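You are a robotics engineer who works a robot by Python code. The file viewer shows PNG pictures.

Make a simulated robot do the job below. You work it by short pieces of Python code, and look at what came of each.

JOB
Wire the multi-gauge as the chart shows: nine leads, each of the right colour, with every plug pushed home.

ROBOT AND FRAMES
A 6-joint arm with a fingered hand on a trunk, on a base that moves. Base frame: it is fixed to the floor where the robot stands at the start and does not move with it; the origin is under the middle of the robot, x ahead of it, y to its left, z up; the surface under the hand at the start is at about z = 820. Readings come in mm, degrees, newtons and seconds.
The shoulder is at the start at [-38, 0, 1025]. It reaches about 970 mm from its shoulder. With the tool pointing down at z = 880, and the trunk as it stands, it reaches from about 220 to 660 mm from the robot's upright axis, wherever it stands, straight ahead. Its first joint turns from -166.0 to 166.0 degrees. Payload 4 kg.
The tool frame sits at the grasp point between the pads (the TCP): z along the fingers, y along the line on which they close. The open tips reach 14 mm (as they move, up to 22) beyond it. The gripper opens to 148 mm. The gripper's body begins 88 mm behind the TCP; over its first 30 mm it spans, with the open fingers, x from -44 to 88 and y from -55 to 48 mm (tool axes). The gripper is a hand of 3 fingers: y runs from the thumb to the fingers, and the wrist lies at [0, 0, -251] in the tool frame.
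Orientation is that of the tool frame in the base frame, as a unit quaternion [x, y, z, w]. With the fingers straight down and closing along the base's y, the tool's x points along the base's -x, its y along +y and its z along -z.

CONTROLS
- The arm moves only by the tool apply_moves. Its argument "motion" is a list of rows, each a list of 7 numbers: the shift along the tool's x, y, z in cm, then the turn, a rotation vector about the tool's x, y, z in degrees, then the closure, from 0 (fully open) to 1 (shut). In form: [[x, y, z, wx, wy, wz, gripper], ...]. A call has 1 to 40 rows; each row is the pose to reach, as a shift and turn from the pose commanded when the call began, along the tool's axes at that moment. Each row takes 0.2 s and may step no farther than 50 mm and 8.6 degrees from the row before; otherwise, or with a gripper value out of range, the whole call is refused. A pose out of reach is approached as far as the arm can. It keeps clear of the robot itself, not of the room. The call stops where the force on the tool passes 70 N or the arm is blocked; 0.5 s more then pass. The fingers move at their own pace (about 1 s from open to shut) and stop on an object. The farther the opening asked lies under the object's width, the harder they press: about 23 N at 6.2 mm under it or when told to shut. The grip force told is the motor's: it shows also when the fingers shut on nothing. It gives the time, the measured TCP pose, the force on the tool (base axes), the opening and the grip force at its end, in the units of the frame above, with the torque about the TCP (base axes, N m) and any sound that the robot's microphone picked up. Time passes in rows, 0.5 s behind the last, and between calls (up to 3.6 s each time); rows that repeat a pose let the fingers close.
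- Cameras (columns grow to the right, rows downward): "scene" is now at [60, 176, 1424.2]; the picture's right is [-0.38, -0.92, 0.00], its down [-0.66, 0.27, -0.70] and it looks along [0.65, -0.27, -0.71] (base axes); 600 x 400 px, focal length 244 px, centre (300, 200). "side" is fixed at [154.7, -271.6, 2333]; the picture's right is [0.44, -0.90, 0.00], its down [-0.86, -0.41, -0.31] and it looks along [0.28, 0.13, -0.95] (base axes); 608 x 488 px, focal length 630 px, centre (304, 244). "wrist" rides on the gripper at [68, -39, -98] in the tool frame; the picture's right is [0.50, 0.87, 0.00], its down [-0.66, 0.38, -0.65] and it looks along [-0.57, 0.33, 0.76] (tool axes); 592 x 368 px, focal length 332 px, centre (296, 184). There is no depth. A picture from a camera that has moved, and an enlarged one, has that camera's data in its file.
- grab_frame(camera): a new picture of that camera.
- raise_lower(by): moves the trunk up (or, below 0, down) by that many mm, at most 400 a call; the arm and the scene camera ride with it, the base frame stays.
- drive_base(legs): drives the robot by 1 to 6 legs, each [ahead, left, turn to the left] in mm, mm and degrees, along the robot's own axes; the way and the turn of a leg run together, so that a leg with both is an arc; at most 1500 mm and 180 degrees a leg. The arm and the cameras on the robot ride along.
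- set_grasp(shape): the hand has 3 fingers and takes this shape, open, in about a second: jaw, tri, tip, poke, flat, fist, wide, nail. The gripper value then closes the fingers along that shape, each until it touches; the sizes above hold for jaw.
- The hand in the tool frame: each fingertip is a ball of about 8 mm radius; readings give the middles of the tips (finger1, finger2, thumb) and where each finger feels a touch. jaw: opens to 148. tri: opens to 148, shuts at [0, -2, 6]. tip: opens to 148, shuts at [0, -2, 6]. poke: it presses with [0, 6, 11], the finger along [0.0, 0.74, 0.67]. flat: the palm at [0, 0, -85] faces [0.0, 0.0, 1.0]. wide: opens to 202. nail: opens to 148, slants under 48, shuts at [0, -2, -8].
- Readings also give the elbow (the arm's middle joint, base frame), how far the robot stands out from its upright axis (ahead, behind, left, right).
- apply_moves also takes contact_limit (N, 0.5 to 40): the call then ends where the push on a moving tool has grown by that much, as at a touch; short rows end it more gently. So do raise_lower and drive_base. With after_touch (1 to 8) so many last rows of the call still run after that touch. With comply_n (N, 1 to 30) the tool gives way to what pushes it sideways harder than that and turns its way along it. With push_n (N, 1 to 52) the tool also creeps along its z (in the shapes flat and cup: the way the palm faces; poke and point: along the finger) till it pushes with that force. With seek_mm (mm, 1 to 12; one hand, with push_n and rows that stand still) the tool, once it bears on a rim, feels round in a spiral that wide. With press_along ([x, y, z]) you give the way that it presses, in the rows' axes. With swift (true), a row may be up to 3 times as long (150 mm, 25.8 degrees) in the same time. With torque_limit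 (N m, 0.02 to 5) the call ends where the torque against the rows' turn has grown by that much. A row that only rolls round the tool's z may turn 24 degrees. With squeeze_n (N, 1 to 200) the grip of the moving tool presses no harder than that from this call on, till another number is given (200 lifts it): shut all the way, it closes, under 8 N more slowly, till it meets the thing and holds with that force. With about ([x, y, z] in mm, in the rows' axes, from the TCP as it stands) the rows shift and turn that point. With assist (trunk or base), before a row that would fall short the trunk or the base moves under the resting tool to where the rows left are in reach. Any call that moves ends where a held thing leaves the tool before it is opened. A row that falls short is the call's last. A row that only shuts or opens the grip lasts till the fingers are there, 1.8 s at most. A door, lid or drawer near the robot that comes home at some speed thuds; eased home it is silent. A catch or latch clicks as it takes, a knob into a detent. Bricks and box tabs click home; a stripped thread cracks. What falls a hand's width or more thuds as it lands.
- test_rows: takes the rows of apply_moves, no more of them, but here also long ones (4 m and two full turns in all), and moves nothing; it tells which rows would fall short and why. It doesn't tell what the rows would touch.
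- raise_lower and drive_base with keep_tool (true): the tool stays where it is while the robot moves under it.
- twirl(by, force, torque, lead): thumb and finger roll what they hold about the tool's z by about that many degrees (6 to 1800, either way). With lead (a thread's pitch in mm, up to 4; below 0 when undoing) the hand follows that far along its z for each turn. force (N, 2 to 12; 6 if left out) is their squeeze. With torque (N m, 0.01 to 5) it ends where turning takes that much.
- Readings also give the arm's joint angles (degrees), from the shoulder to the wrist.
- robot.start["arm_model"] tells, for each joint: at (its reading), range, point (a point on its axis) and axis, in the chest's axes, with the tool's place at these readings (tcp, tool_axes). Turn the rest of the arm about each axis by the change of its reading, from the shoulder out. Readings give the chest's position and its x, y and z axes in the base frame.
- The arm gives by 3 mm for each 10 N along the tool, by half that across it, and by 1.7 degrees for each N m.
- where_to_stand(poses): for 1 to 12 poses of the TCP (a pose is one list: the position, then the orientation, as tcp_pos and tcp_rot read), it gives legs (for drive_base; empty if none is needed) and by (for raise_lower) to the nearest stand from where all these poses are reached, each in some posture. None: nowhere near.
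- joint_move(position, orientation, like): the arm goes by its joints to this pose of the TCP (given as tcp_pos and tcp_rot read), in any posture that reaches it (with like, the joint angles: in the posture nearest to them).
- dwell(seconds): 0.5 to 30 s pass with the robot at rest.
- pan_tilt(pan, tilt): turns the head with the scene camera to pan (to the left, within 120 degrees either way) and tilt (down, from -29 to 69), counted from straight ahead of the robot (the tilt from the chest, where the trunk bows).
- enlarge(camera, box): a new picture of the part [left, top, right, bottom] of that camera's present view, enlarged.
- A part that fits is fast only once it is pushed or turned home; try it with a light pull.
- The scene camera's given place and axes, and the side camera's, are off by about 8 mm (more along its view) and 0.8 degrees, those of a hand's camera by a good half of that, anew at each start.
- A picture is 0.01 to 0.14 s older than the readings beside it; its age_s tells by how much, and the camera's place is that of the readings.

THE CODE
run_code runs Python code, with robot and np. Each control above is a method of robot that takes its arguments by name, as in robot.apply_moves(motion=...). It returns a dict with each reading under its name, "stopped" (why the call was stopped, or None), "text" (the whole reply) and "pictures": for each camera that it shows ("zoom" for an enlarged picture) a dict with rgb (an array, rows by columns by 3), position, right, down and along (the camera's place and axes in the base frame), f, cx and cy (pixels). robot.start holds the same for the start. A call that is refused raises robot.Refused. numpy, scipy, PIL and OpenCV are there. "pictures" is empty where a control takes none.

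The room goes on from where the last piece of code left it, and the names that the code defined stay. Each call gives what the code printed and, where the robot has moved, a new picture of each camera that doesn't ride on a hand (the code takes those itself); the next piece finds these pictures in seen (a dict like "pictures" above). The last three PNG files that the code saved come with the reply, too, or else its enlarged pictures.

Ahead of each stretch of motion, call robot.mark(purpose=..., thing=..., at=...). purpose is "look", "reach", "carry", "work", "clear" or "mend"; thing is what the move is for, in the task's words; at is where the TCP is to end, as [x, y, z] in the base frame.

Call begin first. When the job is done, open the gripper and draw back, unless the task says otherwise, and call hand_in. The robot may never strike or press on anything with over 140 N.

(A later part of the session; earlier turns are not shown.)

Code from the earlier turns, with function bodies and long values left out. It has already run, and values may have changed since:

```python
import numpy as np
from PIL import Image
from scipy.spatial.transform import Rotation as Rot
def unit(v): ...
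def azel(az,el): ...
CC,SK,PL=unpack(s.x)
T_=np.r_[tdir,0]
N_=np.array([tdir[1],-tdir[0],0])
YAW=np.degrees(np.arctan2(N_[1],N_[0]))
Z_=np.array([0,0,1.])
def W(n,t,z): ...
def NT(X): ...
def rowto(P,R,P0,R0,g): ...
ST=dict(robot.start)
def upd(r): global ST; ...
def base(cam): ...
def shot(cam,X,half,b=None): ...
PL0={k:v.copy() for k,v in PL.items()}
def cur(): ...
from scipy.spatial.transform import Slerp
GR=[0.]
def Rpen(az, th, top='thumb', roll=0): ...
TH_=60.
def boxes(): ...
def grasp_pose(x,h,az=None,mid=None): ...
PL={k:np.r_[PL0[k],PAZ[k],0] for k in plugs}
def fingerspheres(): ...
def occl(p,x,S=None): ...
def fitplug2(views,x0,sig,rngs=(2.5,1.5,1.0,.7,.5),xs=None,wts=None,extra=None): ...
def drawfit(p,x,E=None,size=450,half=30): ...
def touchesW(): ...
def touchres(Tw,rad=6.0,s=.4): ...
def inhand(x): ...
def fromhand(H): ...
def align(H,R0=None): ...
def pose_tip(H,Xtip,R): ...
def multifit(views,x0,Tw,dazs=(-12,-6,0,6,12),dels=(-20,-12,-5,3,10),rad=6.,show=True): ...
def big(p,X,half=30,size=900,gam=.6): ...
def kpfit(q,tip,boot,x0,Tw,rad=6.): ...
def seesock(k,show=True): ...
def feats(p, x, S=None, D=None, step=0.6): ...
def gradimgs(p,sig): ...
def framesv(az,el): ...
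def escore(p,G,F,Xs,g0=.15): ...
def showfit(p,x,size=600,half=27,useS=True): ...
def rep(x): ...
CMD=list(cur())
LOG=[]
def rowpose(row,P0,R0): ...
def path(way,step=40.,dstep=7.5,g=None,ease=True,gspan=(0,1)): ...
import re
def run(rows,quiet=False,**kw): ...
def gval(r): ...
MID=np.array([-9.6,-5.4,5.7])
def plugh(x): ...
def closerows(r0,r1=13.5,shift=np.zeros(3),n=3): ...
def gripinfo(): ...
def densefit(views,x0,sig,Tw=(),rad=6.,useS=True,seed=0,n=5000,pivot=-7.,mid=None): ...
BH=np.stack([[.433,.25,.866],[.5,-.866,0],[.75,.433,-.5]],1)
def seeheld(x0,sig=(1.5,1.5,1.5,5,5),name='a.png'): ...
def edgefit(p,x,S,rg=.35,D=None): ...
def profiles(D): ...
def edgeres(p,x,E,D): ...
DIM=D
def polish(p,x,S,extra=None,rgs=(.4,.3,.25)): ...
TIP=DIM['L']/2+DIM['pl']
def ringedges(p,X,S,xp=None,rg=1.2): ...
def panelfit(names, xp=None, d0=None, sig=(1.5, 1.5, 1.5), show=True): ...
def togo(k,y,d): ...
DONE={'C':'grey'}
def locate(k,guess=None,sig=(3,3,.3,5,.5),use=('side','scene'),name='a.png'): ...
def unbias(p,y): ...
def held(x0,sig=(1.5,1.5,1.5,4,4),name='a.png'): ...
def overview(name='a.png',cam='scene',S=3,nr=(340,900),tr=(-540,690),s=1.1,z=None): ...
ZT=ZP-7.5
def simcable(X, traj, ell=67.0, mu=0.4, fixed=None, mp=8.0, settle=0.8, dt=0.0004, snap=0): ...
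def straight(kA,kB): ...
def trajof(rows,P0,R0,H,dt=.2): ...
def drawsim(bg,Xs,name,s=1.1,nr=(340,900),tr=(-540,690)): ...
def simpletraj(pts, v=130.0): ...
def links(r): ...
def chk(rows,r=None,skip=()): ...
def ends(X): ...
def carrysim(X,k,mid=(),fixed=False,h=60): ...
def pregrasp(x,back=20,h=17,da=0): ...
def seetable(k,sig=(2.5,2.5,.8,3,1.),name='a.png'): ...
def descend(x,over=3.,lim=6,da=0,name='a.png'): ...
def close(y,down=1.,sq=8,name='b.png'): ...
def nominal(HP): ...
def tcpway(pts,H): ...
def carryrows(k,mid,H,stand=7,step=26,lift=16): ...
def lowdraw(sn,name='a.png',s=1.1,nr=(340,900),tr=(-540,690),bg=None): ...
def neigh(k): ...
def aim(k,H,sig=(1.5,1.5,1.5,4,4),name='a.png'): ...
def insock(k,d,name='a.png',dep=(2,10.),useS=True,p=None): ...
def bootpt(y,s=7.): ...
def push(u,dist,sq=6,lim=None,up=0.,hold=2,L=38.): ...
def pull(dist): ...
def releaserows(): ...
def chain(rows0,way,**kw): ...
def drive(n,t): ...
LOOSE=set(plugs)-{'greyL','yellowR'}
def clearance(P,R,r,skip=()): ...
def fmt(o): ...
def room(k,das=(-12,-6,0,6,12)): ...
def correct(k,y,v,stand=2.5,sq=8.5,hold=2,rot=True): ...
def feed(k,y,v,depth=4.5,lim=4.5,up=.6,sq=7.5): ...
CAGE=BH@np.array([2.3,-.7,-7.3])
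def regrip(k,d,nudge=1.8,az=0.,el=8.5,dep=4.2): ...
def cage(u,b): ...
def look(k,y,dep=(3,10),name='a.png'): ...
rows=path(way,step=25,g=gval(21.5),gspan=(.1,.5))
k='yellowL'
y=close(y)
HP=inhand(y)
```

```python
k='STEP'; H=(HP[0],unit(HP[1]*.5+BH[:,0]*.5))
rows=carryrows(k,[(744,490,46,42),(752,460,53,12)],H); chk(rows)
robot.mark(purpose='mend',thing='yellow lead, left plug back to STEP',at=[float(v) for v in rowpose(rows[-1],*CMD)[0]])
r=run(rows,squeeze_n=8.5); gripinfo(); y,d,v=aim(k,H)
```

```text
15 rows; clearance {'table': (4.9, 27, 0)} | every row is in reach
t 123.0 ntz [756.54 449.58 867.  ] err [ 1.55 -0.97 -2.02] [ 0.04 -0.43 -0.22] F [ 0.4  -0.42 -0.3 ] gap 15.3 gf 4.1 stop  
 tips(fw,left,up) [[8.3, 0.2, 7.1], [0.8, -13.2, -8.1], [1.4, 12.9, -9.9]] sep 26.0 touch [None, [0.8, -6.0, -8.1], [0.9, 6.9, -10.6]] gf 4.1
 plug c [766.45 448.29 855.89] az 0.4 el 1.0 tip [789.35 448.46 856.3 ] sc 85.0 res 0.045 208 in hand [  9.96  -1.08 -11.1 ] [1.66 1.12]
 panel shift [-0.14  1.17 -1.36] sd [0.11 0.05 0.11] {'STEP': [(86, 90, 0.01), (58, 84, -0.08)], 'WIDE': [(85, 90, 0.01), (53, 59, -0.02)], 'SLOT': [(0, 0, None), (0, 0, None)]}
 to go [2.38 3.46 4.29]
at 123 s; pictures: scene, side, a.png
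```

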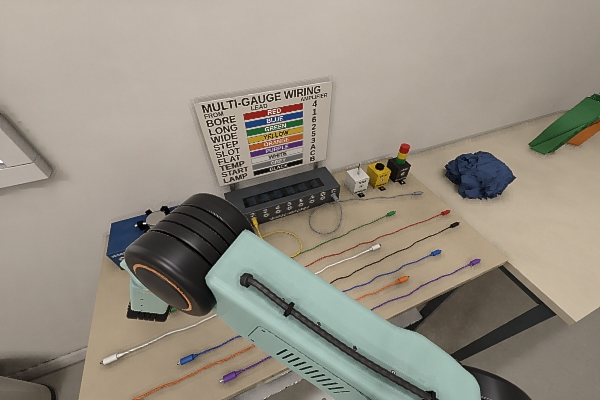

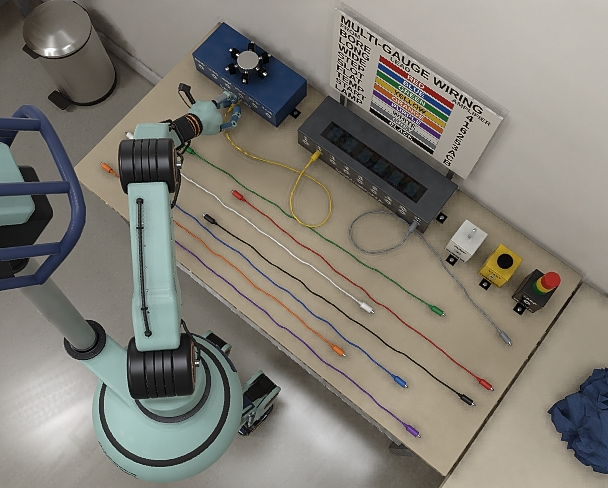

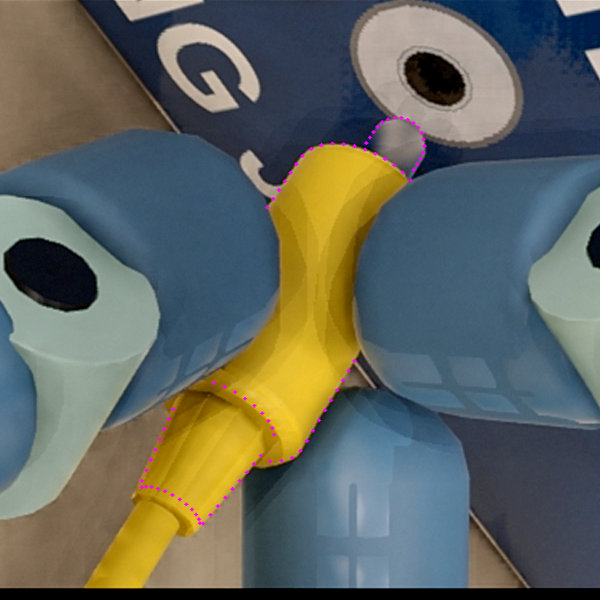

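```python
robot.mark(purpose='work',thing='yellow lead, plug into STEP',at=[float(v) for v in CMD[0]+W(10,3,4)])
H=correct(k,y,v-[0,.3,.6],stand=3,rot=False); y,d,v=aim(k,H,sig=(2,2,2,4,4))
```

```text
t 123.9 ntz [754.57 452.82 870.3 ] err [ 0.2  -0.89 -2.41] [-0.02 -0.42 -0.12] F [ 0.19 -1.29 -0.7 ] gap 15.3 gf 3.4 stop  
 tips(fw,left,up) [[8.3, 0.2, 7.1], [0.8, -13.2, -8.1], [1.4, 12.9, -9.9]] sep 26.0 touch [None, [0.1, -6.5, -9.8], [1.2, 6.6, -10.7]] gf 3.4
 plug c [764.99 451.26 861.14] az 2.0 el 3.2 tip [787.84 452.06 862.42] sc 81.6 res 0.065 214 in hand [10.46 -1.35 -9.14] [3.14 3.3 ]
 panel shift [-0.95  0.78  0.48] sd [0.12 0.06 0.12] {'STEP': [(69, 73, 0.01), (41, 72, -0.11)], 'WIDE': [(64, 90, 0.04), (80, 84, -0.05)], 'SLOT': [(0, 0, None), (0, 0, None)]}
 to go [ 3.08 -0.54  0.02]
at 124 s; pictures: scene, side, a.png
```

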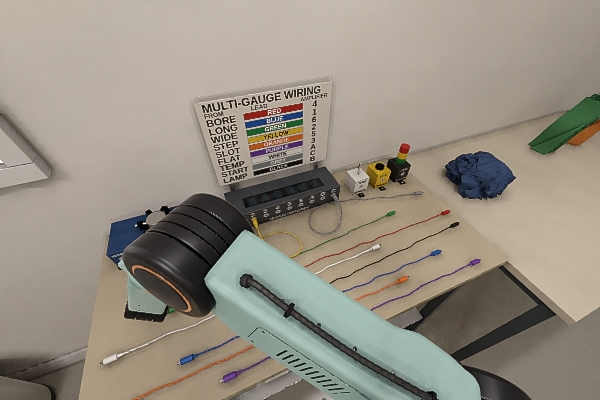

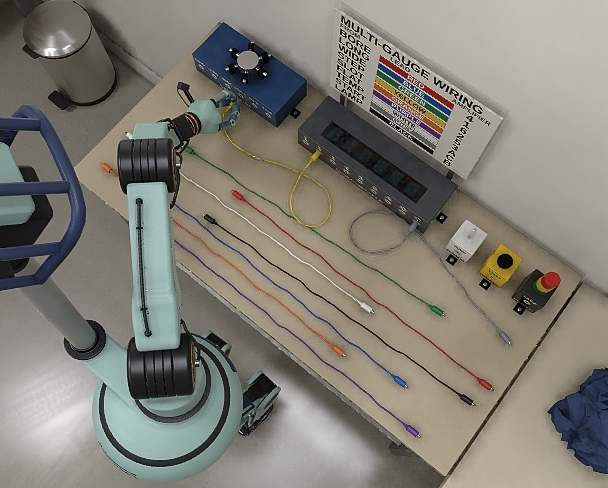

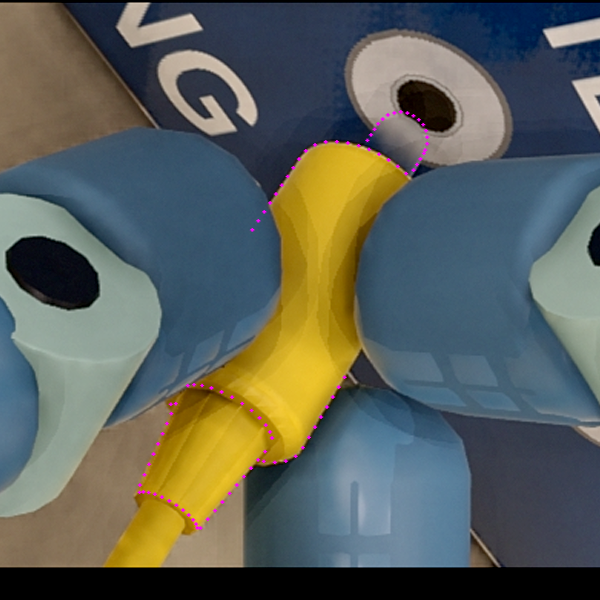

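```python
H=feed(k,y,v,depth=2.0,lim=3.5,sq=8.5,up=.3); y,u,d=look(k,fromhand(H),dep=(0,6))
```

```text
t 125.2 ntz [761.75 454.15 873.2 ] err [-0.56  0.17 -1.12] [ 0.06 -0.15 -0.09] F [-2.05  0.46  0.2 ] gap 15.4 gf 4.9 stop  
 tips(fw,left,up) [[8.3, 0.2, 7.1], [1.5, -11.8, -8.9], [1.4, 12.9, -9.9]] sep 24.6 touch [None, [1.0, -6.0, -9.0], [0.7, 6.2, -10.2]] gf 4.9
 panel shift [-0.59  1.51  0.79] sd [0.06 0.04 0.08] {'STEP': [(16, 16, 0.01), (44, 46, -0.02)], 'WIDE': [(79, 90, 0.02), (84, 90, -0.05)], 'SLOT': [(20, 22, 0.06), (30, 31, -0.02)]}
 in socket STEP: depth 1.8 az 0.6 el 0.4 off [-0.1  -0.08] score 70/106 in hand [  8.97  -1.83 -10.29]
 boot in hand [-11.47  -2.94 -11.37]
at 125 s; pictures: scene, side, a.png
```

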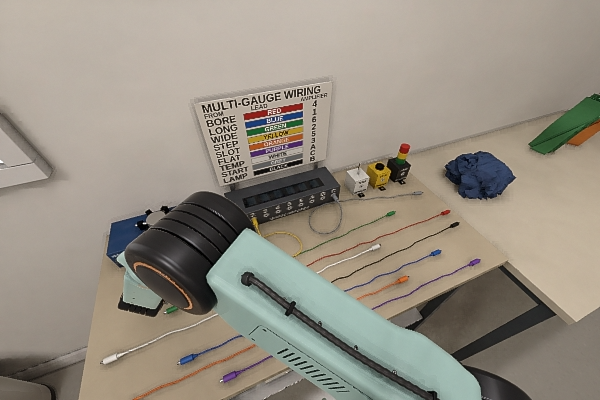

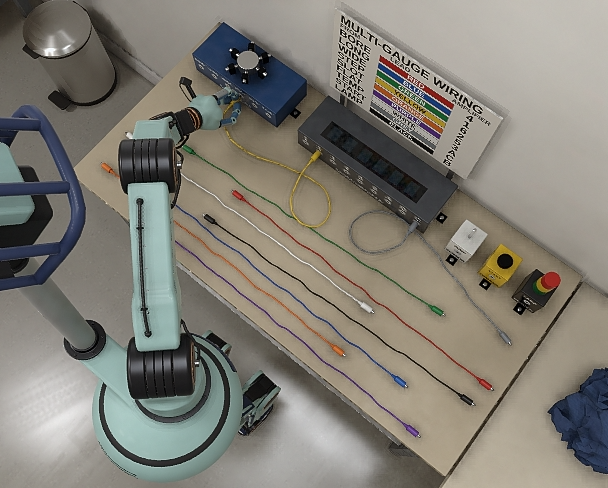

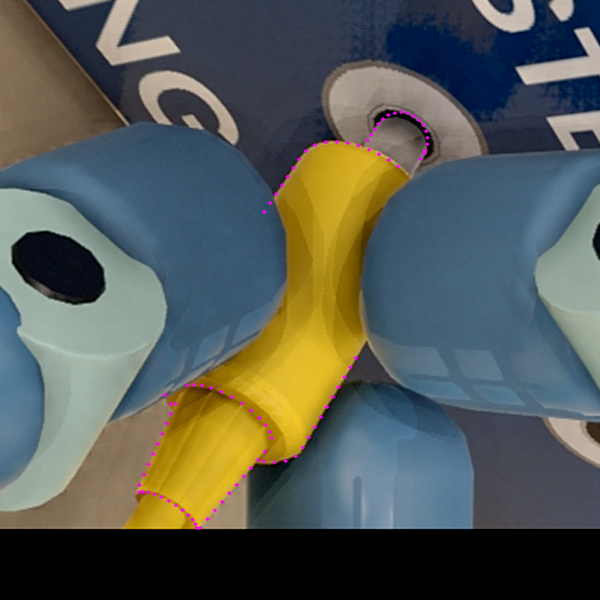

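```python
P,R=CMD
rows=[rowto(P+W(s,-.3*min(1,s/2),.1*s),R,P,R,1.) for s in(.6,1.4,2.4,3.4,4.4,5.2,5.2)]
r=run(rows,squeeze_n=9,contact_limit=5); gripinfo(); y,u,d=look(k,y,dep=(1,8))
```

```text
code8:5: RuntimeWarning: invalid value encountered in divide
  def unit(v): v=np.asarray(v,float); return v/np.linalg.norm(v)
t 127.0 ntz [764.89 452.09 875.  ] err [nan nan nan] [-0.06 -0.09 -0.16] F [-2.52  0.25  0.  ] gap 15.2 gf 8.9 stop stopped in row 7: the force on the tool changed by as much as was aske 
 tips(fw,left,up) [[2.9, -0.6, 3.2], [1.1, -12.2, -6.1], [1.2, 11.5, -8.6]] sep 23.7 touch [[1.9, -1.4, -2.5], [0.7, -6.9, -7.5], [0.8, 6.1, -9.3]] gf 8.9
 panel shift [ 0.3   1.07 -1.09] sd [0.12 0.06 0.14] {'STEP': [(25, 25, -0.05), (37, 68, -0.11)], 'WIDE': [(70, 90, 0.01), (88, 90, -0.04)], 'SLOT': [(0, 0, None), (0, 0, None)]}
 in socket STEP: depth 3.9 az 2.7 el -4.9 off [-0.21  0.03] score 60/86 in hand [  9.05  -0.96 -12.06]
 boot in hand [-11.35  -2.84 -11.25]
at 127 s; pictures: scene, side, a.png
```

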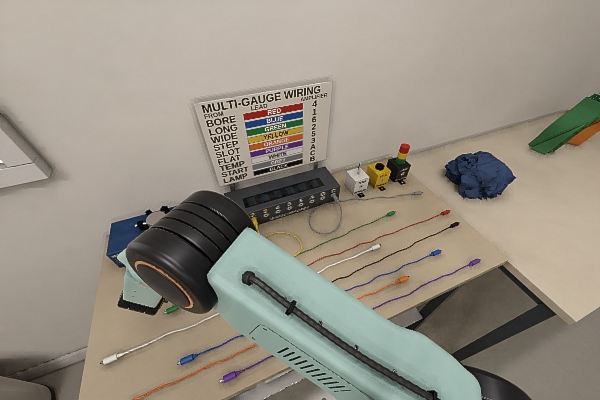

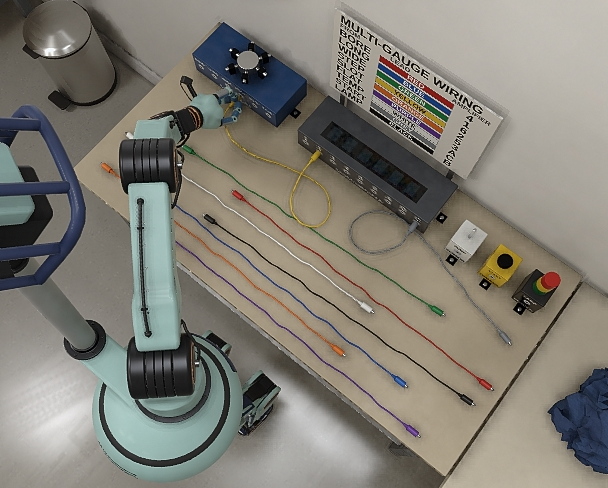

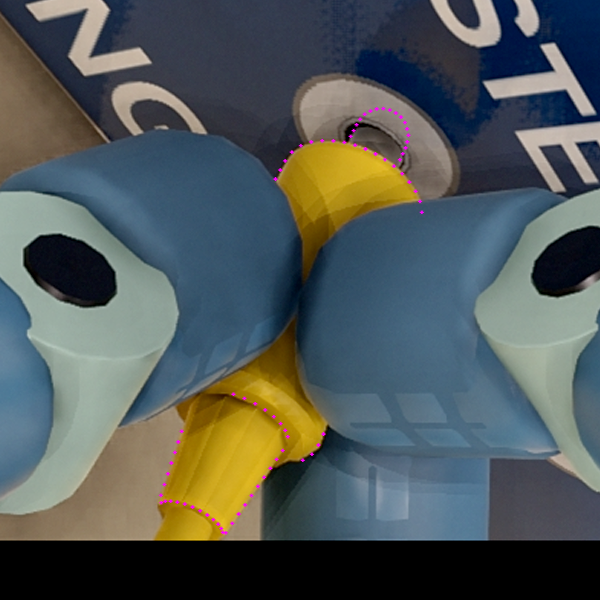

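```python
def run(rows,quiet=False,**kw):
    P0,R0=CMD; ST.pop('touch',None); r=upd(robot.apply_moves(motion=rows,**kw)); GR[0]=rows[-1][6]; st=r['stopped']; P,R=cur()
    if st is None and 'push_n' not in kw and 'comply_n' not in kw: CMD[:]=rowpose(rows[-1],P0,R0)
    elif st and "on the row's line" in st:
        i=int(re.search(r'row (\d+)',st).group(1))-1; B=rowpose(rows[i],P0,R0); j=i-1
        while j>=0 and np.linalg.norm(rowpose(rows[j],P0,R0)[0]-B[0])<1e-3: j-=1
        A=rowpose(rows[j],P0,R0) if j>=0 else (P0,R0); dd=B[0]-A[0]
        CMD[:]=[B[0]+(unit(dd)*((P-B[0])@unit(dd)) if np.linalg.norm(dd)>1e-3 else 0),B[1]]; GR[0]=rows[i][6]
    else: CMD[:]=[P,R]
    e=NT(P-CMD[0]); er=NT(np.degrees(Rot.from_matrix(R@CMD[1].T).as_rotvec())); LOG.append((r['time_s'],NT(P),e,er,st))
    if not quiet: print('t',r['time_s'],'ntz',NT(P),'err',e,er,'F',NT(r['wrist_force']),'gap',r['finger_gap'],'gf',r['gripper_force'],'stop',(st or '')[:70], r.get('sound',''), r.get('heard',''))
    return r
print(ST['text'][:900])
B=rowpose(rows[-1],P,R); CMD[:]=[B[0]+N_*((cur()[0]-B[0])@N_),B[1]]; print(NT(CMD[0]),NT(B[0]))
for rr in(15,16.5,18,19.5,21,23):
    L=links(rr); X=np.array([CMD[1]@l[:3] for l in L]); i=np.argmax(X@N_+L[:,3]); print(rr,'ahead',round((X@N_+L[:,3])[i],1),'at z',round(X[i,2],1),i,clearance(CMD[0],CMD[1],rr))
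print(boxes())
```

```text
time_s: 127.0
tcp_pos: [846.1, 271.2, 875.0]
tcp_rot: [0.87, 0.112, 0.442, 0.186]
wrist_force: [-2.4, 0.8, 0.0]
moment: [0.0, 0.06, 0.02]
finger_gap: 15.2
gripper_force: 8.9
shape: jaw
fingertips: [[3.4, 2.6, 0.9], [-10.2, 8.2, 4.0], [-0.2, -13.4, 5.3]]
touch: [[-1.7, 0.6, 2.9], [-8.8, 2.9, 4.4], [-3.6, -9.1, 5.3]]
joint angles: [-43.6, 54.5, 0.0, 87.0, 70.5, -43.6, 19.9]
elbow: [464.7, 196.7, 1277.8]
joints allow a turn about the tool's z of: [150.0, -190.0]
trunk travel left (down, up): [-275.0, 42.0]
robot x, y, heading: [186.7, 26.2, -12.8]
stands out: [604.0, 278.0, 484.0, 260.0]
chest position: [133.7, 39.2, 1128.8]
chest axes: [[0.9664, -0.2202, -0.1323], [0.2221, 0.975, 0.0], [0.129, -0.0294, 0.9912]]
head pan, tilt: [-22.6, 45.3]
stopped in row 7: the force on the tool changed by as much as was asked; the commanded pose now lies on the row's line, as far along as the tool got
[764.89 453.68 874.84] [767.51 453.68 874.84]
15 ahead 22.8 at z 12.3 0 {'jig': (np.float64(4.2), 0), 'table': (np.float64(34.2), 21)}
16.5 ahead 23.6 at z 13.6 0 {'jig': (np.float64(3.4), 0), 'table': (np.float64(33.6), 21)}
18 ahead 24.3 at z 14.9 0 {'jig': (np.float64(2.7), 0), 'table': (np.float64(33.0), 21)}
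19.5 ahead 25.1 at z 16.1 0 {'jig': (np.float64(1.9), 0), 'table': (np.float64(32.4), 21)}
21 ahead 25.8 at z 17.4 0 {'jig': (np.float64(1.2), 0), 'table': (np.float64(31.8), 21)}
23 ahead 26.8 at z 19.0 0 {'jig': (np.float64(0.2), 0), 'table': (np.float64(31.0), 21)}
{'jig': (np.float64(791.8622781636228), np.float64(921.8622781636228), np.float64(324.0578376924358), np.float64(624.2729433178803), np.float64(896.6701450768838)), 'amp': (np.float64(791.8622781636228), np.float64(921.8622781636228), np.float64(-150.95687976121994), np.float64(261.9383457611532), np.float64(901.6701450768838)), 'TEMP': (np.float64(791.8622781636228), np.float64(861.8622781636228), np.float64(-275.52585957120573), np.float64(-211.5258595712057), np.float64(897.6701450768838)), 'TEMPtop': (np.float64(809.8622781636228), np.float64(843.8622781636228), np.float64(-260.52585957120573), np.float64(-226.5258595712057), np.float64(953.6701450768838)), 'START': (np.float64(791.8622781636228), np.float64(861.8622781636228), np.float64(-375.27787981846404), np.float64(-311.27787981846404), np.float64(897.6701450768838)), 'STARTtop': (np.float64(809.8622781636228), np.float64(843.8622781636228), np.float64(-360.27787981846404), np.float64(-326.27787981846404), np.float64(912.6701450768838)), 'LAMP': (np.float64(791.8622781636228), np.float64(861.8622781636228), np.float64(-475.02735035756353), np.float64(-411.02735035756353), np.float64(897.6701450768838)), 'LAMPtop': (np.float64(809.8622781636228), np.float64(843.8622781636228), np.float64(-460.02735035756353), np.float64(-426.02735035756353), np.float64(976.6701450768838))}
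at 127 s; pictures: none, as the robot has not moved
```

```python
def regrip(k,d,az=0.,el=8.5,dep=4.0,ro=19.5,name='b.png'):
    P,R=CMD; Rc=Rpen(YAW,TH_,'f1'); a=azel(YAW+az,el); B=SK[k]+W(*d)+a*(dep-DIM['pl']-DIM['L']-7.)
    F=-NT(ST['wrist_force'])[0]; Pt=P+(B-Rc@CAGE-cur()[0])-N_*F*.3
    sl=Slerp([0,1],Rot.from_matrix([R,Rc])); D=Pt-P; Dn=N_*(D@N_); Dl=D-Dn
    rows=[rowto(P,R,P,R,gval(ro))]
    for fn,fl,rr in((.25,0,ro),(.65,.15,ro),(.95,.6,ro),(1,1,17.5)): rows.append(rowto(P+Dn*fn+Dl*fl,sl(fl).as_matrix(),P,R,gval(rr)))
    print(' regrip shift',NT(D))
    r=run(rows); d=panelfit(neigh(k),np.r_[B+a*20.5,YAW+az,el]); y,u=insock(k,d,name,dep=(2,7))
    b=cur()[1].T@(bootpt(y)-cur()[0])@BH; print(' boot in hand',b); return y,u,d,b
y,u,d,b=regrip(k,d*[1,1,0],az=3)
```

```text
regrip shift [-14.69  -1.61 -11.57]
t 129.1 ntz [751.64 449.9  863.2 ] err [ 1.45 -2.17 -0.07] [-0.    0.11  0.06] F [-0.25 -0.26  0.4 ] gap 18.5 gf 0.0 stop   
 panel shift [-0.37  0.73 -0.98] sd [0.2  0.08 0.17] {'STEP': [(4, 4, -0.05), (28, 58, -0.14)], 'WIDE': [(54, 57, -0.02), (49, 49, -0.02)], 'SLOT': [(0, 0, None), (0, 0, None)]}
 in socket STEP: depth 3.6 az 7.6 el 9.5 off [-0.11 -0.14] score 92/137 in hand [20.96 -1.09 -5.53]
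 boot in hand [ 0.93 -3.76 -8.97]
at 129 s; pictures: scene, side, b.png
```

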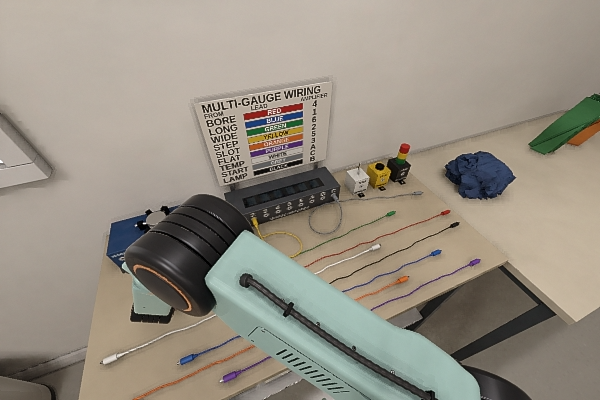

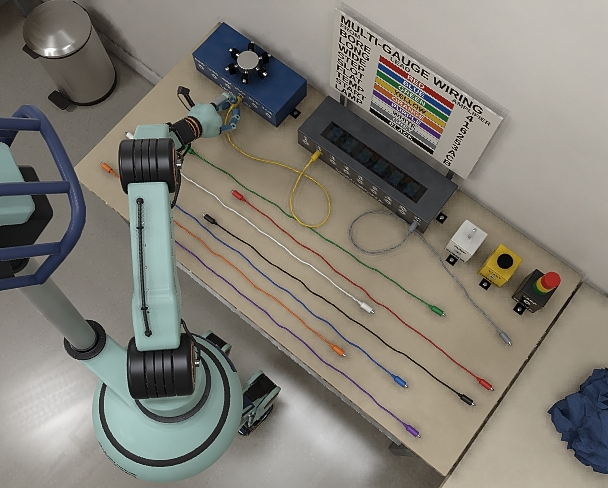

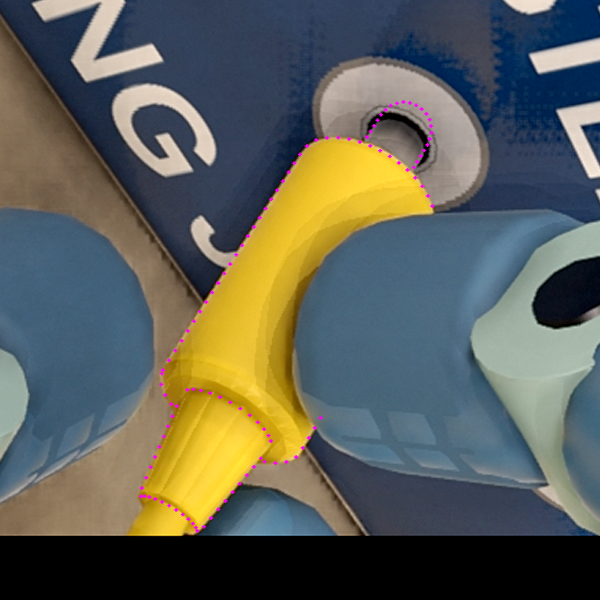

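```python
cage(u,b); y,u,d=look(k,y,dep=(2,8))
```

```text
t 130.8 ntz [748.92 452.87 866.  ] err [-1.41 -1.45 -0.65] [-0.    0.11  0.06] F [-3.19 -0.42 -0.7 ] gap 10.3 gf 4.8 stop   
 tips(fw,left,up) [[9.3, -0.1, 7.3], [2.2, -8.7, -5.8], [0.8, 10.2, -7.7]] sep 19.0 touch [[12.2, 1.8, -0.1], [2.6, -1.9, -6.9], [2.9, 4.0, -8.0]] gf 4.8
 panel shift [0.75 2.33 0.9 ] sd [0.16 0.07 0.14] {'STEP': [(56, 59, -0.02), (30, 65, -0.14)], 'WIDE': [(53, 63, -0.02), (51, 51, -0.02)], 'SLOT': [(0, 0, None), (0, 0, None)]}
 in socket STEP: depth 3.5 az -8.0 el -10.5 off [ 0.01 -0.24] score 49/107 in hand [24.79  2.86  0.21]
 boot in hand [4.83 5.71 3.92]
at 131 s; pictures: scene, side, a.png
```

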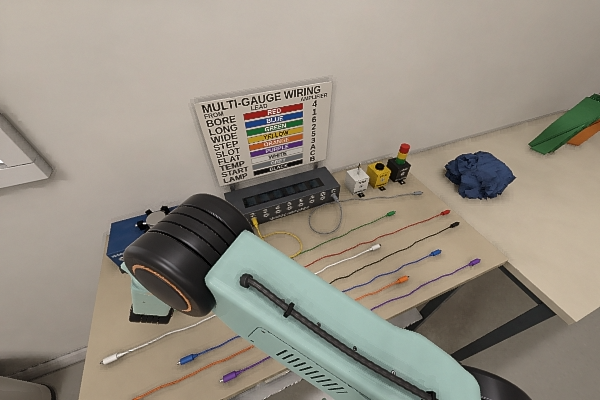

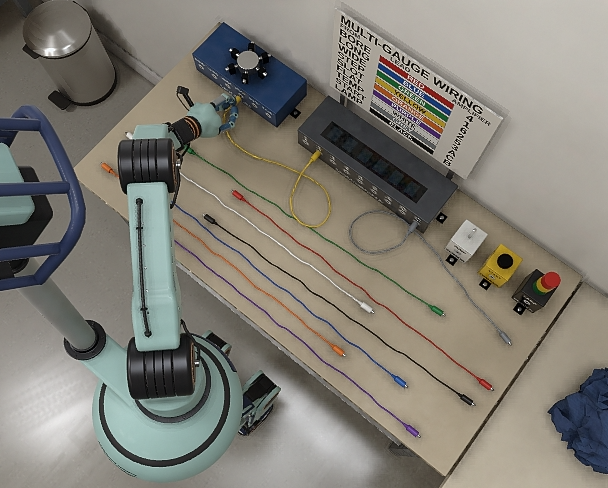

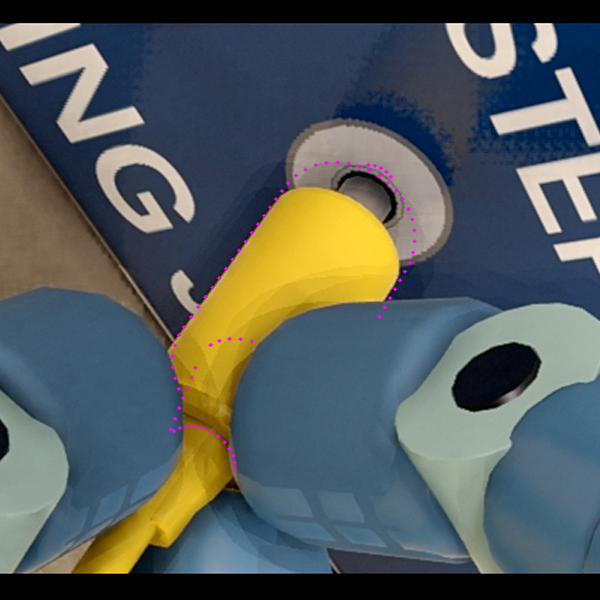

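```python
def axispt():
    t=ST.get('touch'); 
    if not t or t[1] is None or t[2] is None: return None
    P,R=cur(); return P+R@((np.array(t[1])+np.array(t[2]))/2)
def insock(k,d,name='a.png',dep=(2,10.),useS=True,p=None,sa=1.2):
    Xm=SK[k]+W(*d); pw=p or shot('wrist',Xm-N_*15,26); S=fingerspheres() if useS else None; rng=np.random.default_rng(0); cam=pw['position']; Q=axispt()
    def toX(U):
        az=U[:,1]+YAW; A=framesv(az,U[:,2])[:,0]; c=Xm+np.outer(U[:,3],T_)+np.outer(U[:,4],Z_)+A*(U[:,:1]-TIP); return np.c_[cam+(c-cam)/1.011,az,U[:,2]]
    def pri(U):
        o=-.5*((U[:,3:]/.25)**2).sum(1)-(np.maximum(0,U[:,0]-10.1)/.1)**2-(np.maximum(0,np.hypot(U[:,1],U[:,2])-13))**2
        if Q is not None:
            A=framesv(U[:,1]+YAW,U[:,2])[:,0]; e=(Q-Xm)-A*((A@(Q-Xm))[:,None]); o=o-np.maximum(0,np.linalg.norm(e,axis=1)-sa)**2*1.5
        return o
    u0=np.array([[np.mean(dep),0,2,0,0.]])
    if Q is not None: a=NT(Xm-Q); u0[0,1:3]=np.degrees(np.arctan2(a[1:],a[0]))
    n=6000; U=np.c_[rng.uniform(*dep,n*4),rng.normal(u0[0,1],4,n*4),rng.normal(u0[0,2],5,n*4),rng.normal(0,.3,(n*4,2))]; best=toX(u0)[0]
    for it,(bl,jit) in enumerate(((.4,.4),(.35,.3),(.25,.2),(.2,.1),(.15,.05),(.12,.03),(.12,.01))):
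        F=feats(pw,best,S); m=F[2]!=1; F=(F[0][m],F[1][m],F[2][m],F[3]); X=toX(U)
        sc=escore(pw,gradimgs(pw,max(.9,bl*F[3])),F,X).sum(1)+pri(U); o=np.argsort(-sc)[:max(12,200>>it)]; best=X[o[0]]; El=U[o]
        U=np.vstack([El,El[rng.integers(len(El),size=n)]+rng.normal(size=(n,5))*[1.5,4,4,.3,.3]*jit])
    u=El[0]
    if name: Image.fromarray(showfit(pw,best,600,useS=useS)).save(name)
    best=unbias(pw,best); h=inhand(best)[0]@BH; print(f' in socket {k}: depth {u[0]:.1f} az {u[1]:.1f} el {u[2]:.1f} (touch {u0[0,1:3].round(1)}) off {u[3:]} score {sc[o[0]]:.0f}/{len(F[0])} in hand {h}')
    return best,u
y,u=insock(k,d,dep=(2,8))
```

```text
in socket STEP: depth 3.0 az 1.3 el 5.2 (touch [-1.2  6. ]) off [-0.07 -0.04] score 61/94 in hand [23.93 -0.33 -4.94]
at 131 s; pictures: a.png
```

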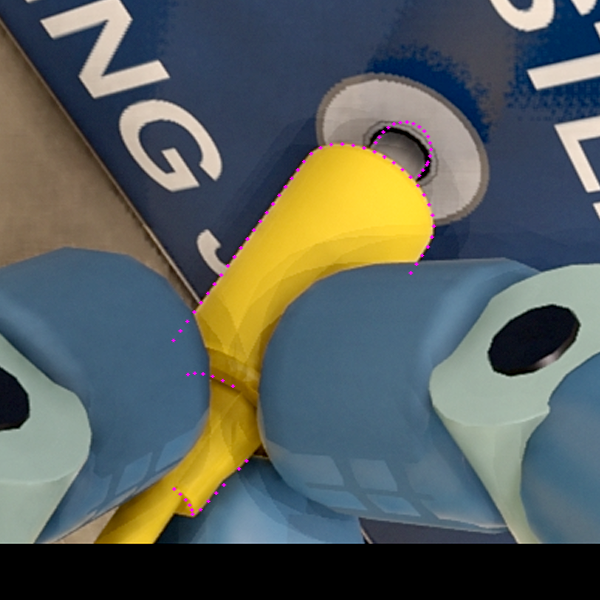

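```python
r=push(u,13,up=1.0,lim=18); y,u,d=look(k,y,dep=(5,10))
```

```text
t 132.9 ntz [754.66 453.76 869.8 ] err [-8.66 -1.41 -0.35] [0.03 0.39 0.06] F [-17.54  -1.32   0.6 ] gap 10.5 gf 4.7 stop   
 tips(fw,left,up) [[6.7, -1.0, 4.5], [-0.4, -7.6, -8.1], [1.7, 11.3, -8.6]] sep 19.0 touch [[6.9, 1.9, -1.8], [4.0, -3.9, -9.2], [2.9, 5.6, -8.1]] gf 4.7
 mean F [-17.73  -1.71   0.54]
 panel shift [-0.17  1.68 -0.73] sd [0.15 0.06 0.14] {'STEP': [(0, 0, None), (32, 59, -0.11)], 'WIDE': [(72, 90, 0.02), (88, 90, -0.02)], 'SLOT': [(0, 0, None), (0, 0, None)]}
 in socket STEP: depth 6.0 az -5.2 el -0.4 (touch [-3.7  0.2]) off [-0.03 -0.02] score 54/85 in hand [20.25  0.12 -8.34]
 boot in hand [-0.17  1.98 -8.33]
at 133 s; pictures: scene, side, a.png
```

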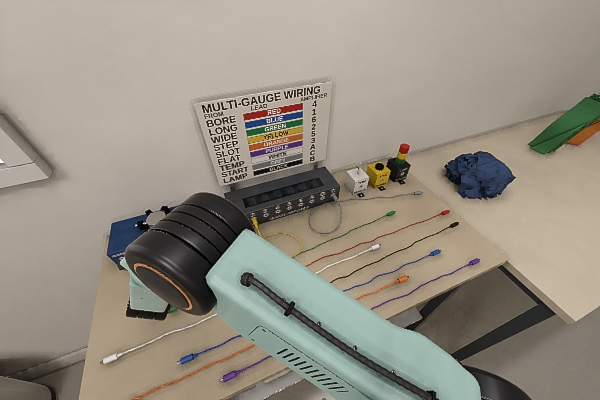

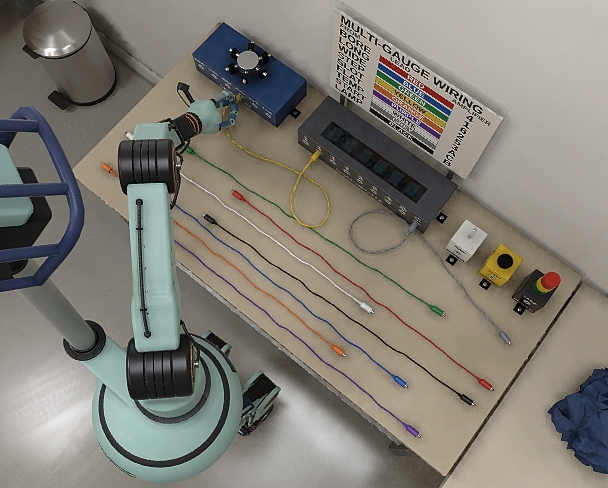

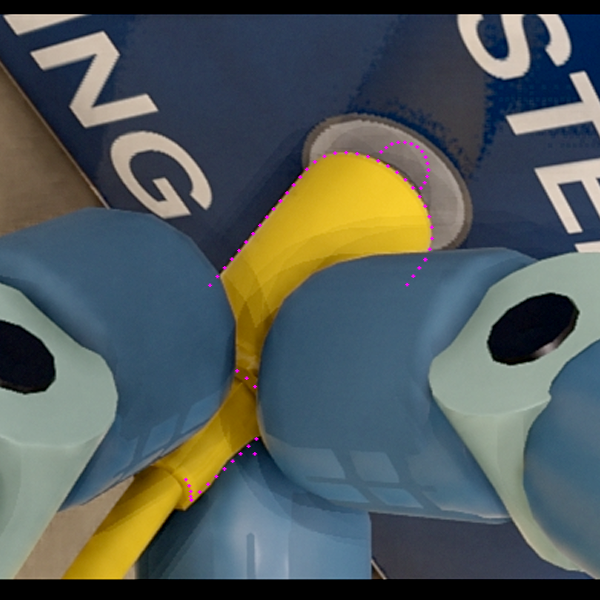

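```python
P,R=CMD
rows=[rowto(P+W(n_,t_,z_),R,P,R,1.) for n_,t_,z_ in((0,-1.2,0),(.3,-2.4,0),(.9,-3.2,0),(1.5,-3.4,0),(1.5,-3.4,0),(1.5,-3.4,0))]
r=run(rows,squeeze_n=6); gripinfo(); y,u,d=look(k,y,dep=(5,10))
```

```text
t 134.3 ntz [759.75 451.23 869.6 ] err [-5.08 -0.54 -0.55] [-0.12  0.5   0.24] F [-14.14  -0.04  -0.7 ] gap 10.4 gf 4.8 stop   snap
 tips(fw,left,up) [[6.7, -1.0, 4.5], [-0.4, -7.6, -8.1], [1.7, 11.3, -8.6]] sep 19.0 touch [[8.3, 0.5, -2.4], [4.2, -3.6, -9.5], [4.1, 6.5, -8.7]] gf 4.8
 panel shift [ 0.09  2.12 -1.47] sd [0.16 0.06 0.16] {'STEP': [(0, 0, None), (31, 57, -0.11)], 'WIDE': [(75, 90, 0.02), (82, 83, -0.03)], 'SLOT': [(0, 0, None), (0, 0, None)]}
 in socket STEP: depth 9.6 az -0.3 el 1.0 (touch [0.4 0. ]) off [-0.16  0.01] score 56/85 in hand [19.    1.49 -9.16]
 boot in hand [-1.5   1.69 -9.69]
at 134 s; pictures: scene, side, a.png
```

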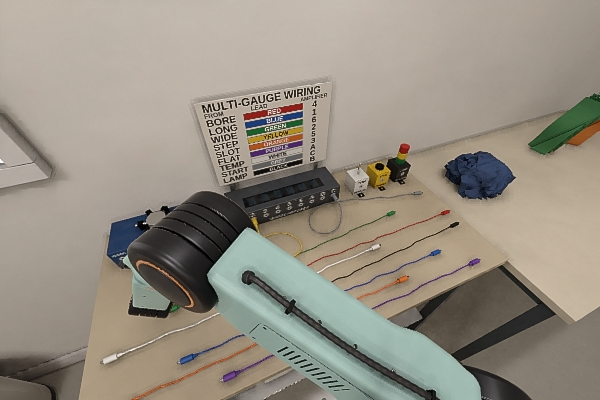

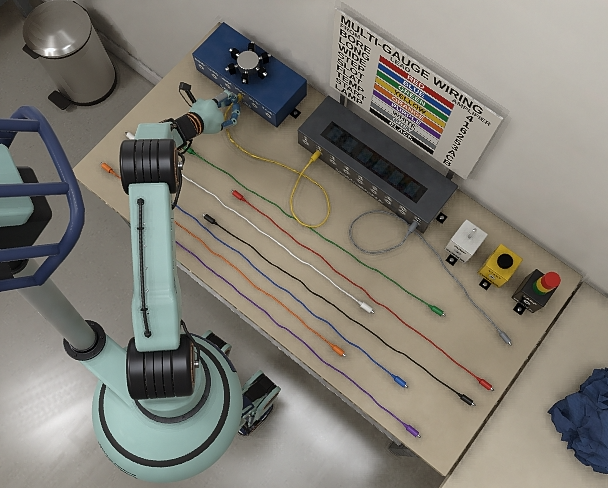

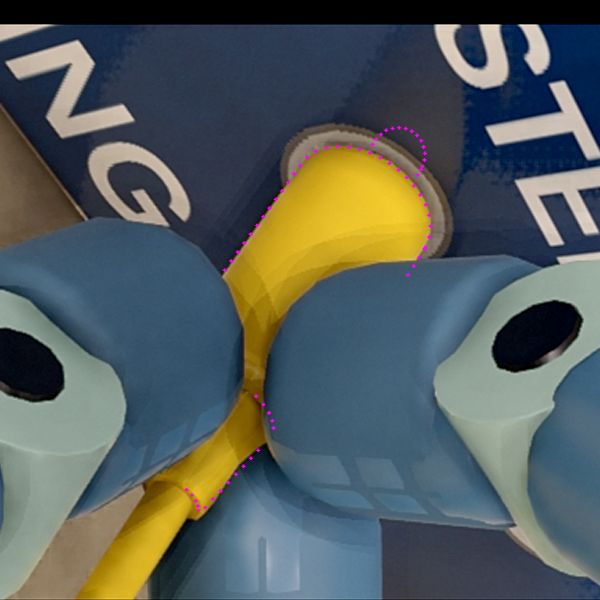

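```python
r=pull(14.1*.56+3); y,u,d=look(k,y,dep=(5,10))
kk='greenL'; locate(kk,use=('side',),name='b.png'); room(kk)
```

```text
t 135.6 ntz [756.57 450.3  867.2 ] err [ 2.65 -1.47 -1.75] [-0.01 -0.08 -0.05] F [2.45 0.97 1.6 ] gap 8.5 gf 5.6 stop   
 pull mean F [2.26 1.23 0.74]
 panel shift [-0.92  1.43 -0.62] sd [0.17 0.06 0.16] {'STEP': [(0, 0, None), (24, 33, -0.08)], 'WIDE': [(84, 90, 0.04), (63, 66, -0.02)], 'SLOT': [(0, 0, None), (0, 0, None)]}
 in socket STEP: depth 9.5 az 1.3 el 1.6 (touch [2.6 3.3]) off [-0.26  0.07] score 56/81 in hand [20.93  1.32 -6.2 ]
 boot in hand [ 0.45  0.82 -6.74]
side greenL c [595.68 470.79 828.64] az 94.9 el -0.5 tip [593.72 493.6  828.43] 0.37
-12 {'table': (-1.8, 21)} {'table': (-3.1, 27)}
-6 {'table': (-1.8, 21)} {'table': (-3.1, 27)}
0 {'table': (-1.8, 21)} {'table': (-3.1, 27)}
6 {'table': (-1.8, 21)} {'table': (-3.1, 27)}
12 {'table': (-1.8, 21)} {'table': (-3.1, 27)}
at 136 s; pictures: scene, side, a.png, b.png
```

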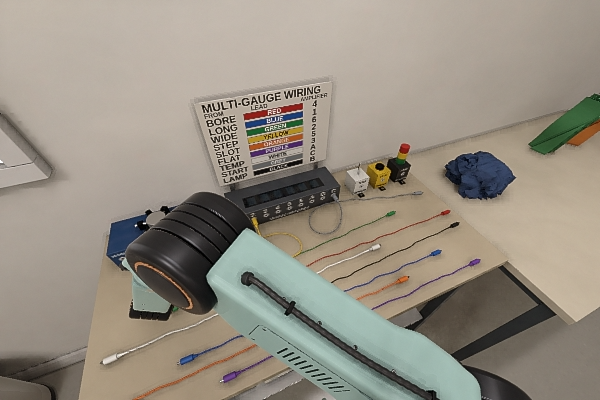

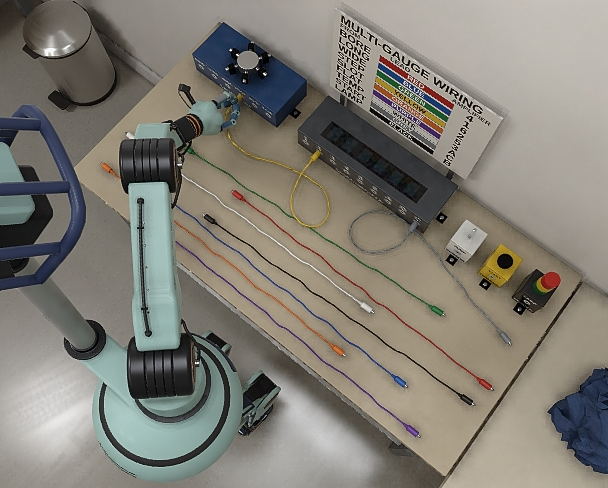

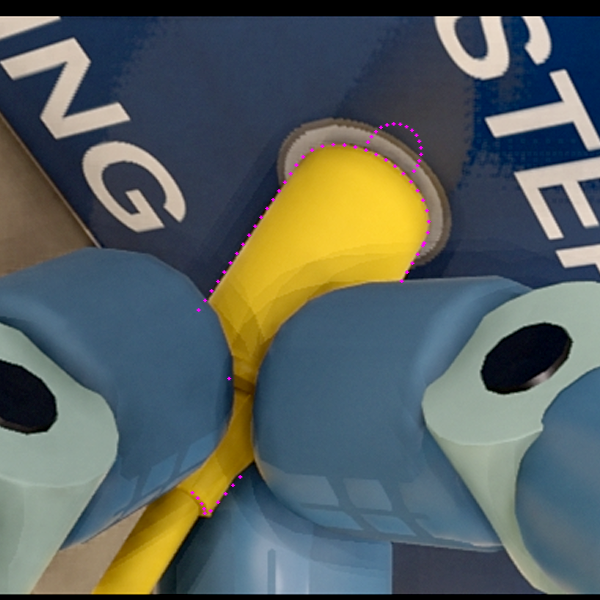

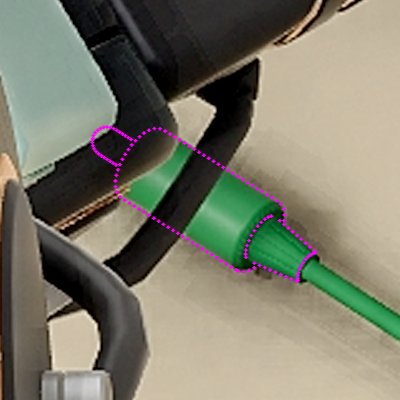

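```python
DONE['STEP']='yellow'
H0=(BH@np.array([8.,-.5,-9.5]),BH[:,0].copy())
def sockroom(k,H=H0):
    for da in(-10,0,10):
        R=Rpen(YAW+da,TH_,'f1'); Hh=(H[0],R.T@N_); P=SK[k]+N_*4-R@(Hh[0]+Hh[1]*TIP)
        print(da,'feed',fmt(clearance(P,R,15)),'open',fmt(clearance(P,R,19.5)))
    R=Rpen(YAW,TH_,'f1'); P=SK[k]+azel(YAW,8.5)*(4-43.4)-R@CAGE; print('cage',fmt(clearance(P,R,17.5)),'home',fmt(clearance(SK[k]-N_*32-R@CAGE,R,12)))
sockroom('WIDE')
def nextrows(kk,mid,da=0,release=True,step=30,dstep=7):
    # mid: TCP (n,t,height over table, az from +n)
    Pg,Rg=pregrasp(PL[kk],da=da); a=azel(PL[kk][3]+da,0)
    way=[(W(n,t,ZT+h),Rpen(YAW+az,TH_,'f1')) for n,t,h,az in mid]+[(Pg+Z_*14-a*6,Rg),(Pg,Rg)]
    return chain(releaserows(),way,step=step,dstep=dstep,g=gval(21.5)) if release else path(way,step=step,dstep=dstep,g=gval(21.5))
PL['greenL']=PL0['greenL'].copy() if len(PL0['greenL'])==5 else PL['greenL']; print(rep(PL['greenL']))
rows=nextrows('greenL',[(700,450,90,30),(635,447,80,70)]); chk(rows,skip=('STEP',))
```

```text
-10 feed {'jig': (4.7, 0), 'plugSTEP': (11.9, 27), 'table': (30.2, 27)} open {'jig': (2.6, 0), 'plugSTEP': (10.9, 26), 'table': (28.9, 21)}
0 feed {'jig': (4.7, 0), 'plugSTEP': (5.4, 27), 'table': (30.2, 27)} open {'jig': (2.6, 0), 'plugSTEP': (3.8, 27), 'table': (28.9, 21)}
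10 feed {'jig': (4.8, 0), 'plugSTEP': (-1.3, 29), 'table': (30.2, 27)} open {'jig': (2.8, 0), 'plugSTEP': (-2.7, 27), 'table': (28.9, 21)}
cage {'table': (21.7, 21)} home {'jig': (13.5, 0), 'plugSTEP': (10.5, 27), 'table': (28.6, 27)}
c [595.68 470.79 828.64] az 94.9 el -0.5 tip [593.72 493.6  828.43]
20 rows; clearance {'jig': (13.3, 0, 1), 'table': (14.7, 21, 19)} | every row is in reach
at 136 s; pictures: scene, side
```

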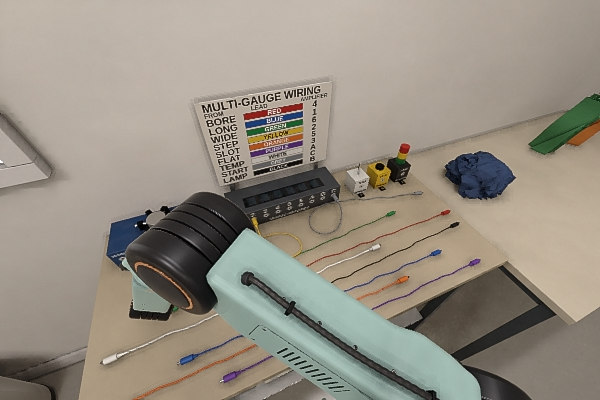

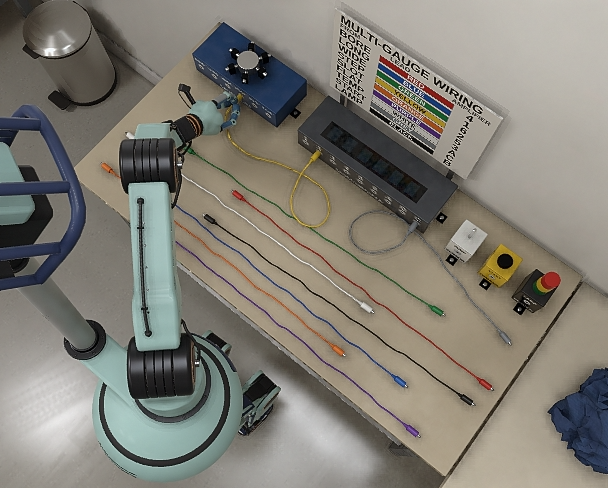

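```python
def fl(v): return [float(x) for x in v]
def letgo(thing):
    rows=releaserows(); robot.mark(purpose='clear',thing=thing,at=fl(rowpose(rows[-1],*CMD)[0])); return run(rows)
def reach(kk,mid,da,thing,**kw):
    rows=nextrows(kk,mid,da,release=False,**kw); chk(rows)
    robot.mark(purpose='reach',thing=thing,at=fl(grasp_pose(PL[kk],0,az=PL[kk][3]+da,mid=MID)[0])); return run(rows)
kk='greenL'; da=-6
letgo('yellow lead, plug in STEP'); r=reach(kk,[(700,450,90,30),(635,447,80,68)],da,'green lead, left plug'); y=seetable(kk)
```

```text
t 136.8 ntz [746.3  450.84 895.6 ] err [ 0.37 -0.93  0.65] [ 0.11  0.09 -0.13] F [ 0.43 -0.11  0.  ] gap 27.8 gf 0.0 stop   
16 rows; clearance {'table': (14.7, 21, 15)} | every row is in reach
t 140.3 ntz [594.93 444.51 856.2 ] err [-0.77 -0.88 -1.86] [0.07 0.09 0.1 ] F [ 0.33 -0.54  0.  ] gap 27.9 gf 0.1 stop   
 table greenL c [595.66 472.86 826.23] az 95.1 el 1.4 tip [593.63 495.67 826.78] moved [-0.02  2.08 -2.41] 0.2 sc 91.8 res 0.044 244
at 140 s; pictures: scene, side, a.png
```

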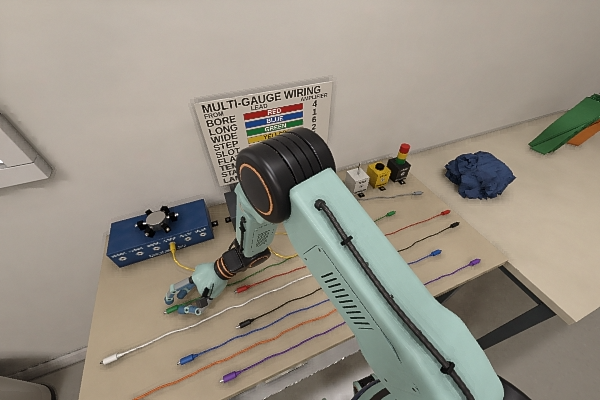

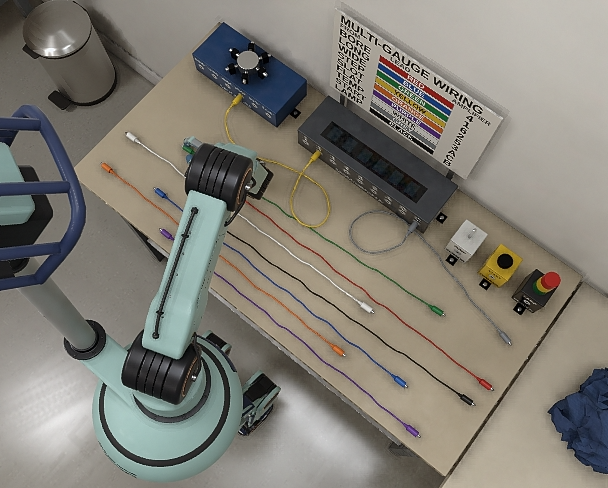

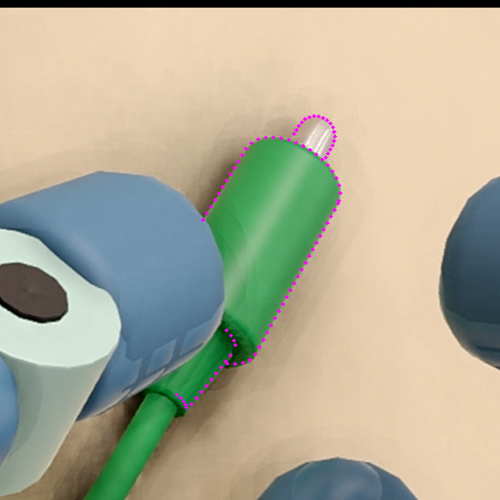

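```python
y=descend(y,da=da); y=close(y); HP=inhand(y); LOOSE.discard(kk)
```

```text
t 142.2 ntz [597.13 467.78 840.  ] err [ 0.27 -0.56  1.36] [ 0.16 -0.01 -0.21] F [-1.11  1.29  6.3 ] gap 27.5 gf 0.1 stop   
 tips(fw,left,up) [[15.5, 0.9, 15.7], [0.9, -19.1, -11.4], [-0.7, 17.4, -11.9]] sep 36.5 touch [None, [-16.1, -33.5, -20.7], [4.5, 16.1, -19.4]] gf 0.1
 at table c [596.38 470.98 827.55] az 94.7 el 0.5 tip [594.49 493.8  827.77] sc 104.8 0.061 290 in hand [  3.15   0.81 -12.45] [5.83 0.38]
 above axis [1.1 0.6] shift 1.0 -2.1
t 143.4 ntz [594.98 463.7  836.6 ] err [-0.78 -0.71  2.15] [ 0.17  0.13 -0.24] F [-0.63  0.06  5.4 ] gap 20.3 gf 7.8 stop   
 tips(fw,left,up) [[4.7, -0.7, 6.3], [1.2, -12.8, -5.3], [0.1, 11.9, -7.6]] sep 24.8 touch [None, [0.7, -7.2, -7.1], [2.0, 8.8, -11.5]] gf 7.8
 plug c [595.09 467.87 828.35] az 96.6 el 0.9 tip [592.46 490.62 828.72] sc 73.4 res 0.041 212 in hand [ 4.15 -0.05 -8.27] [7.72 0.75]
at 143 s; pictures: scene, side, a.png, b.png
```

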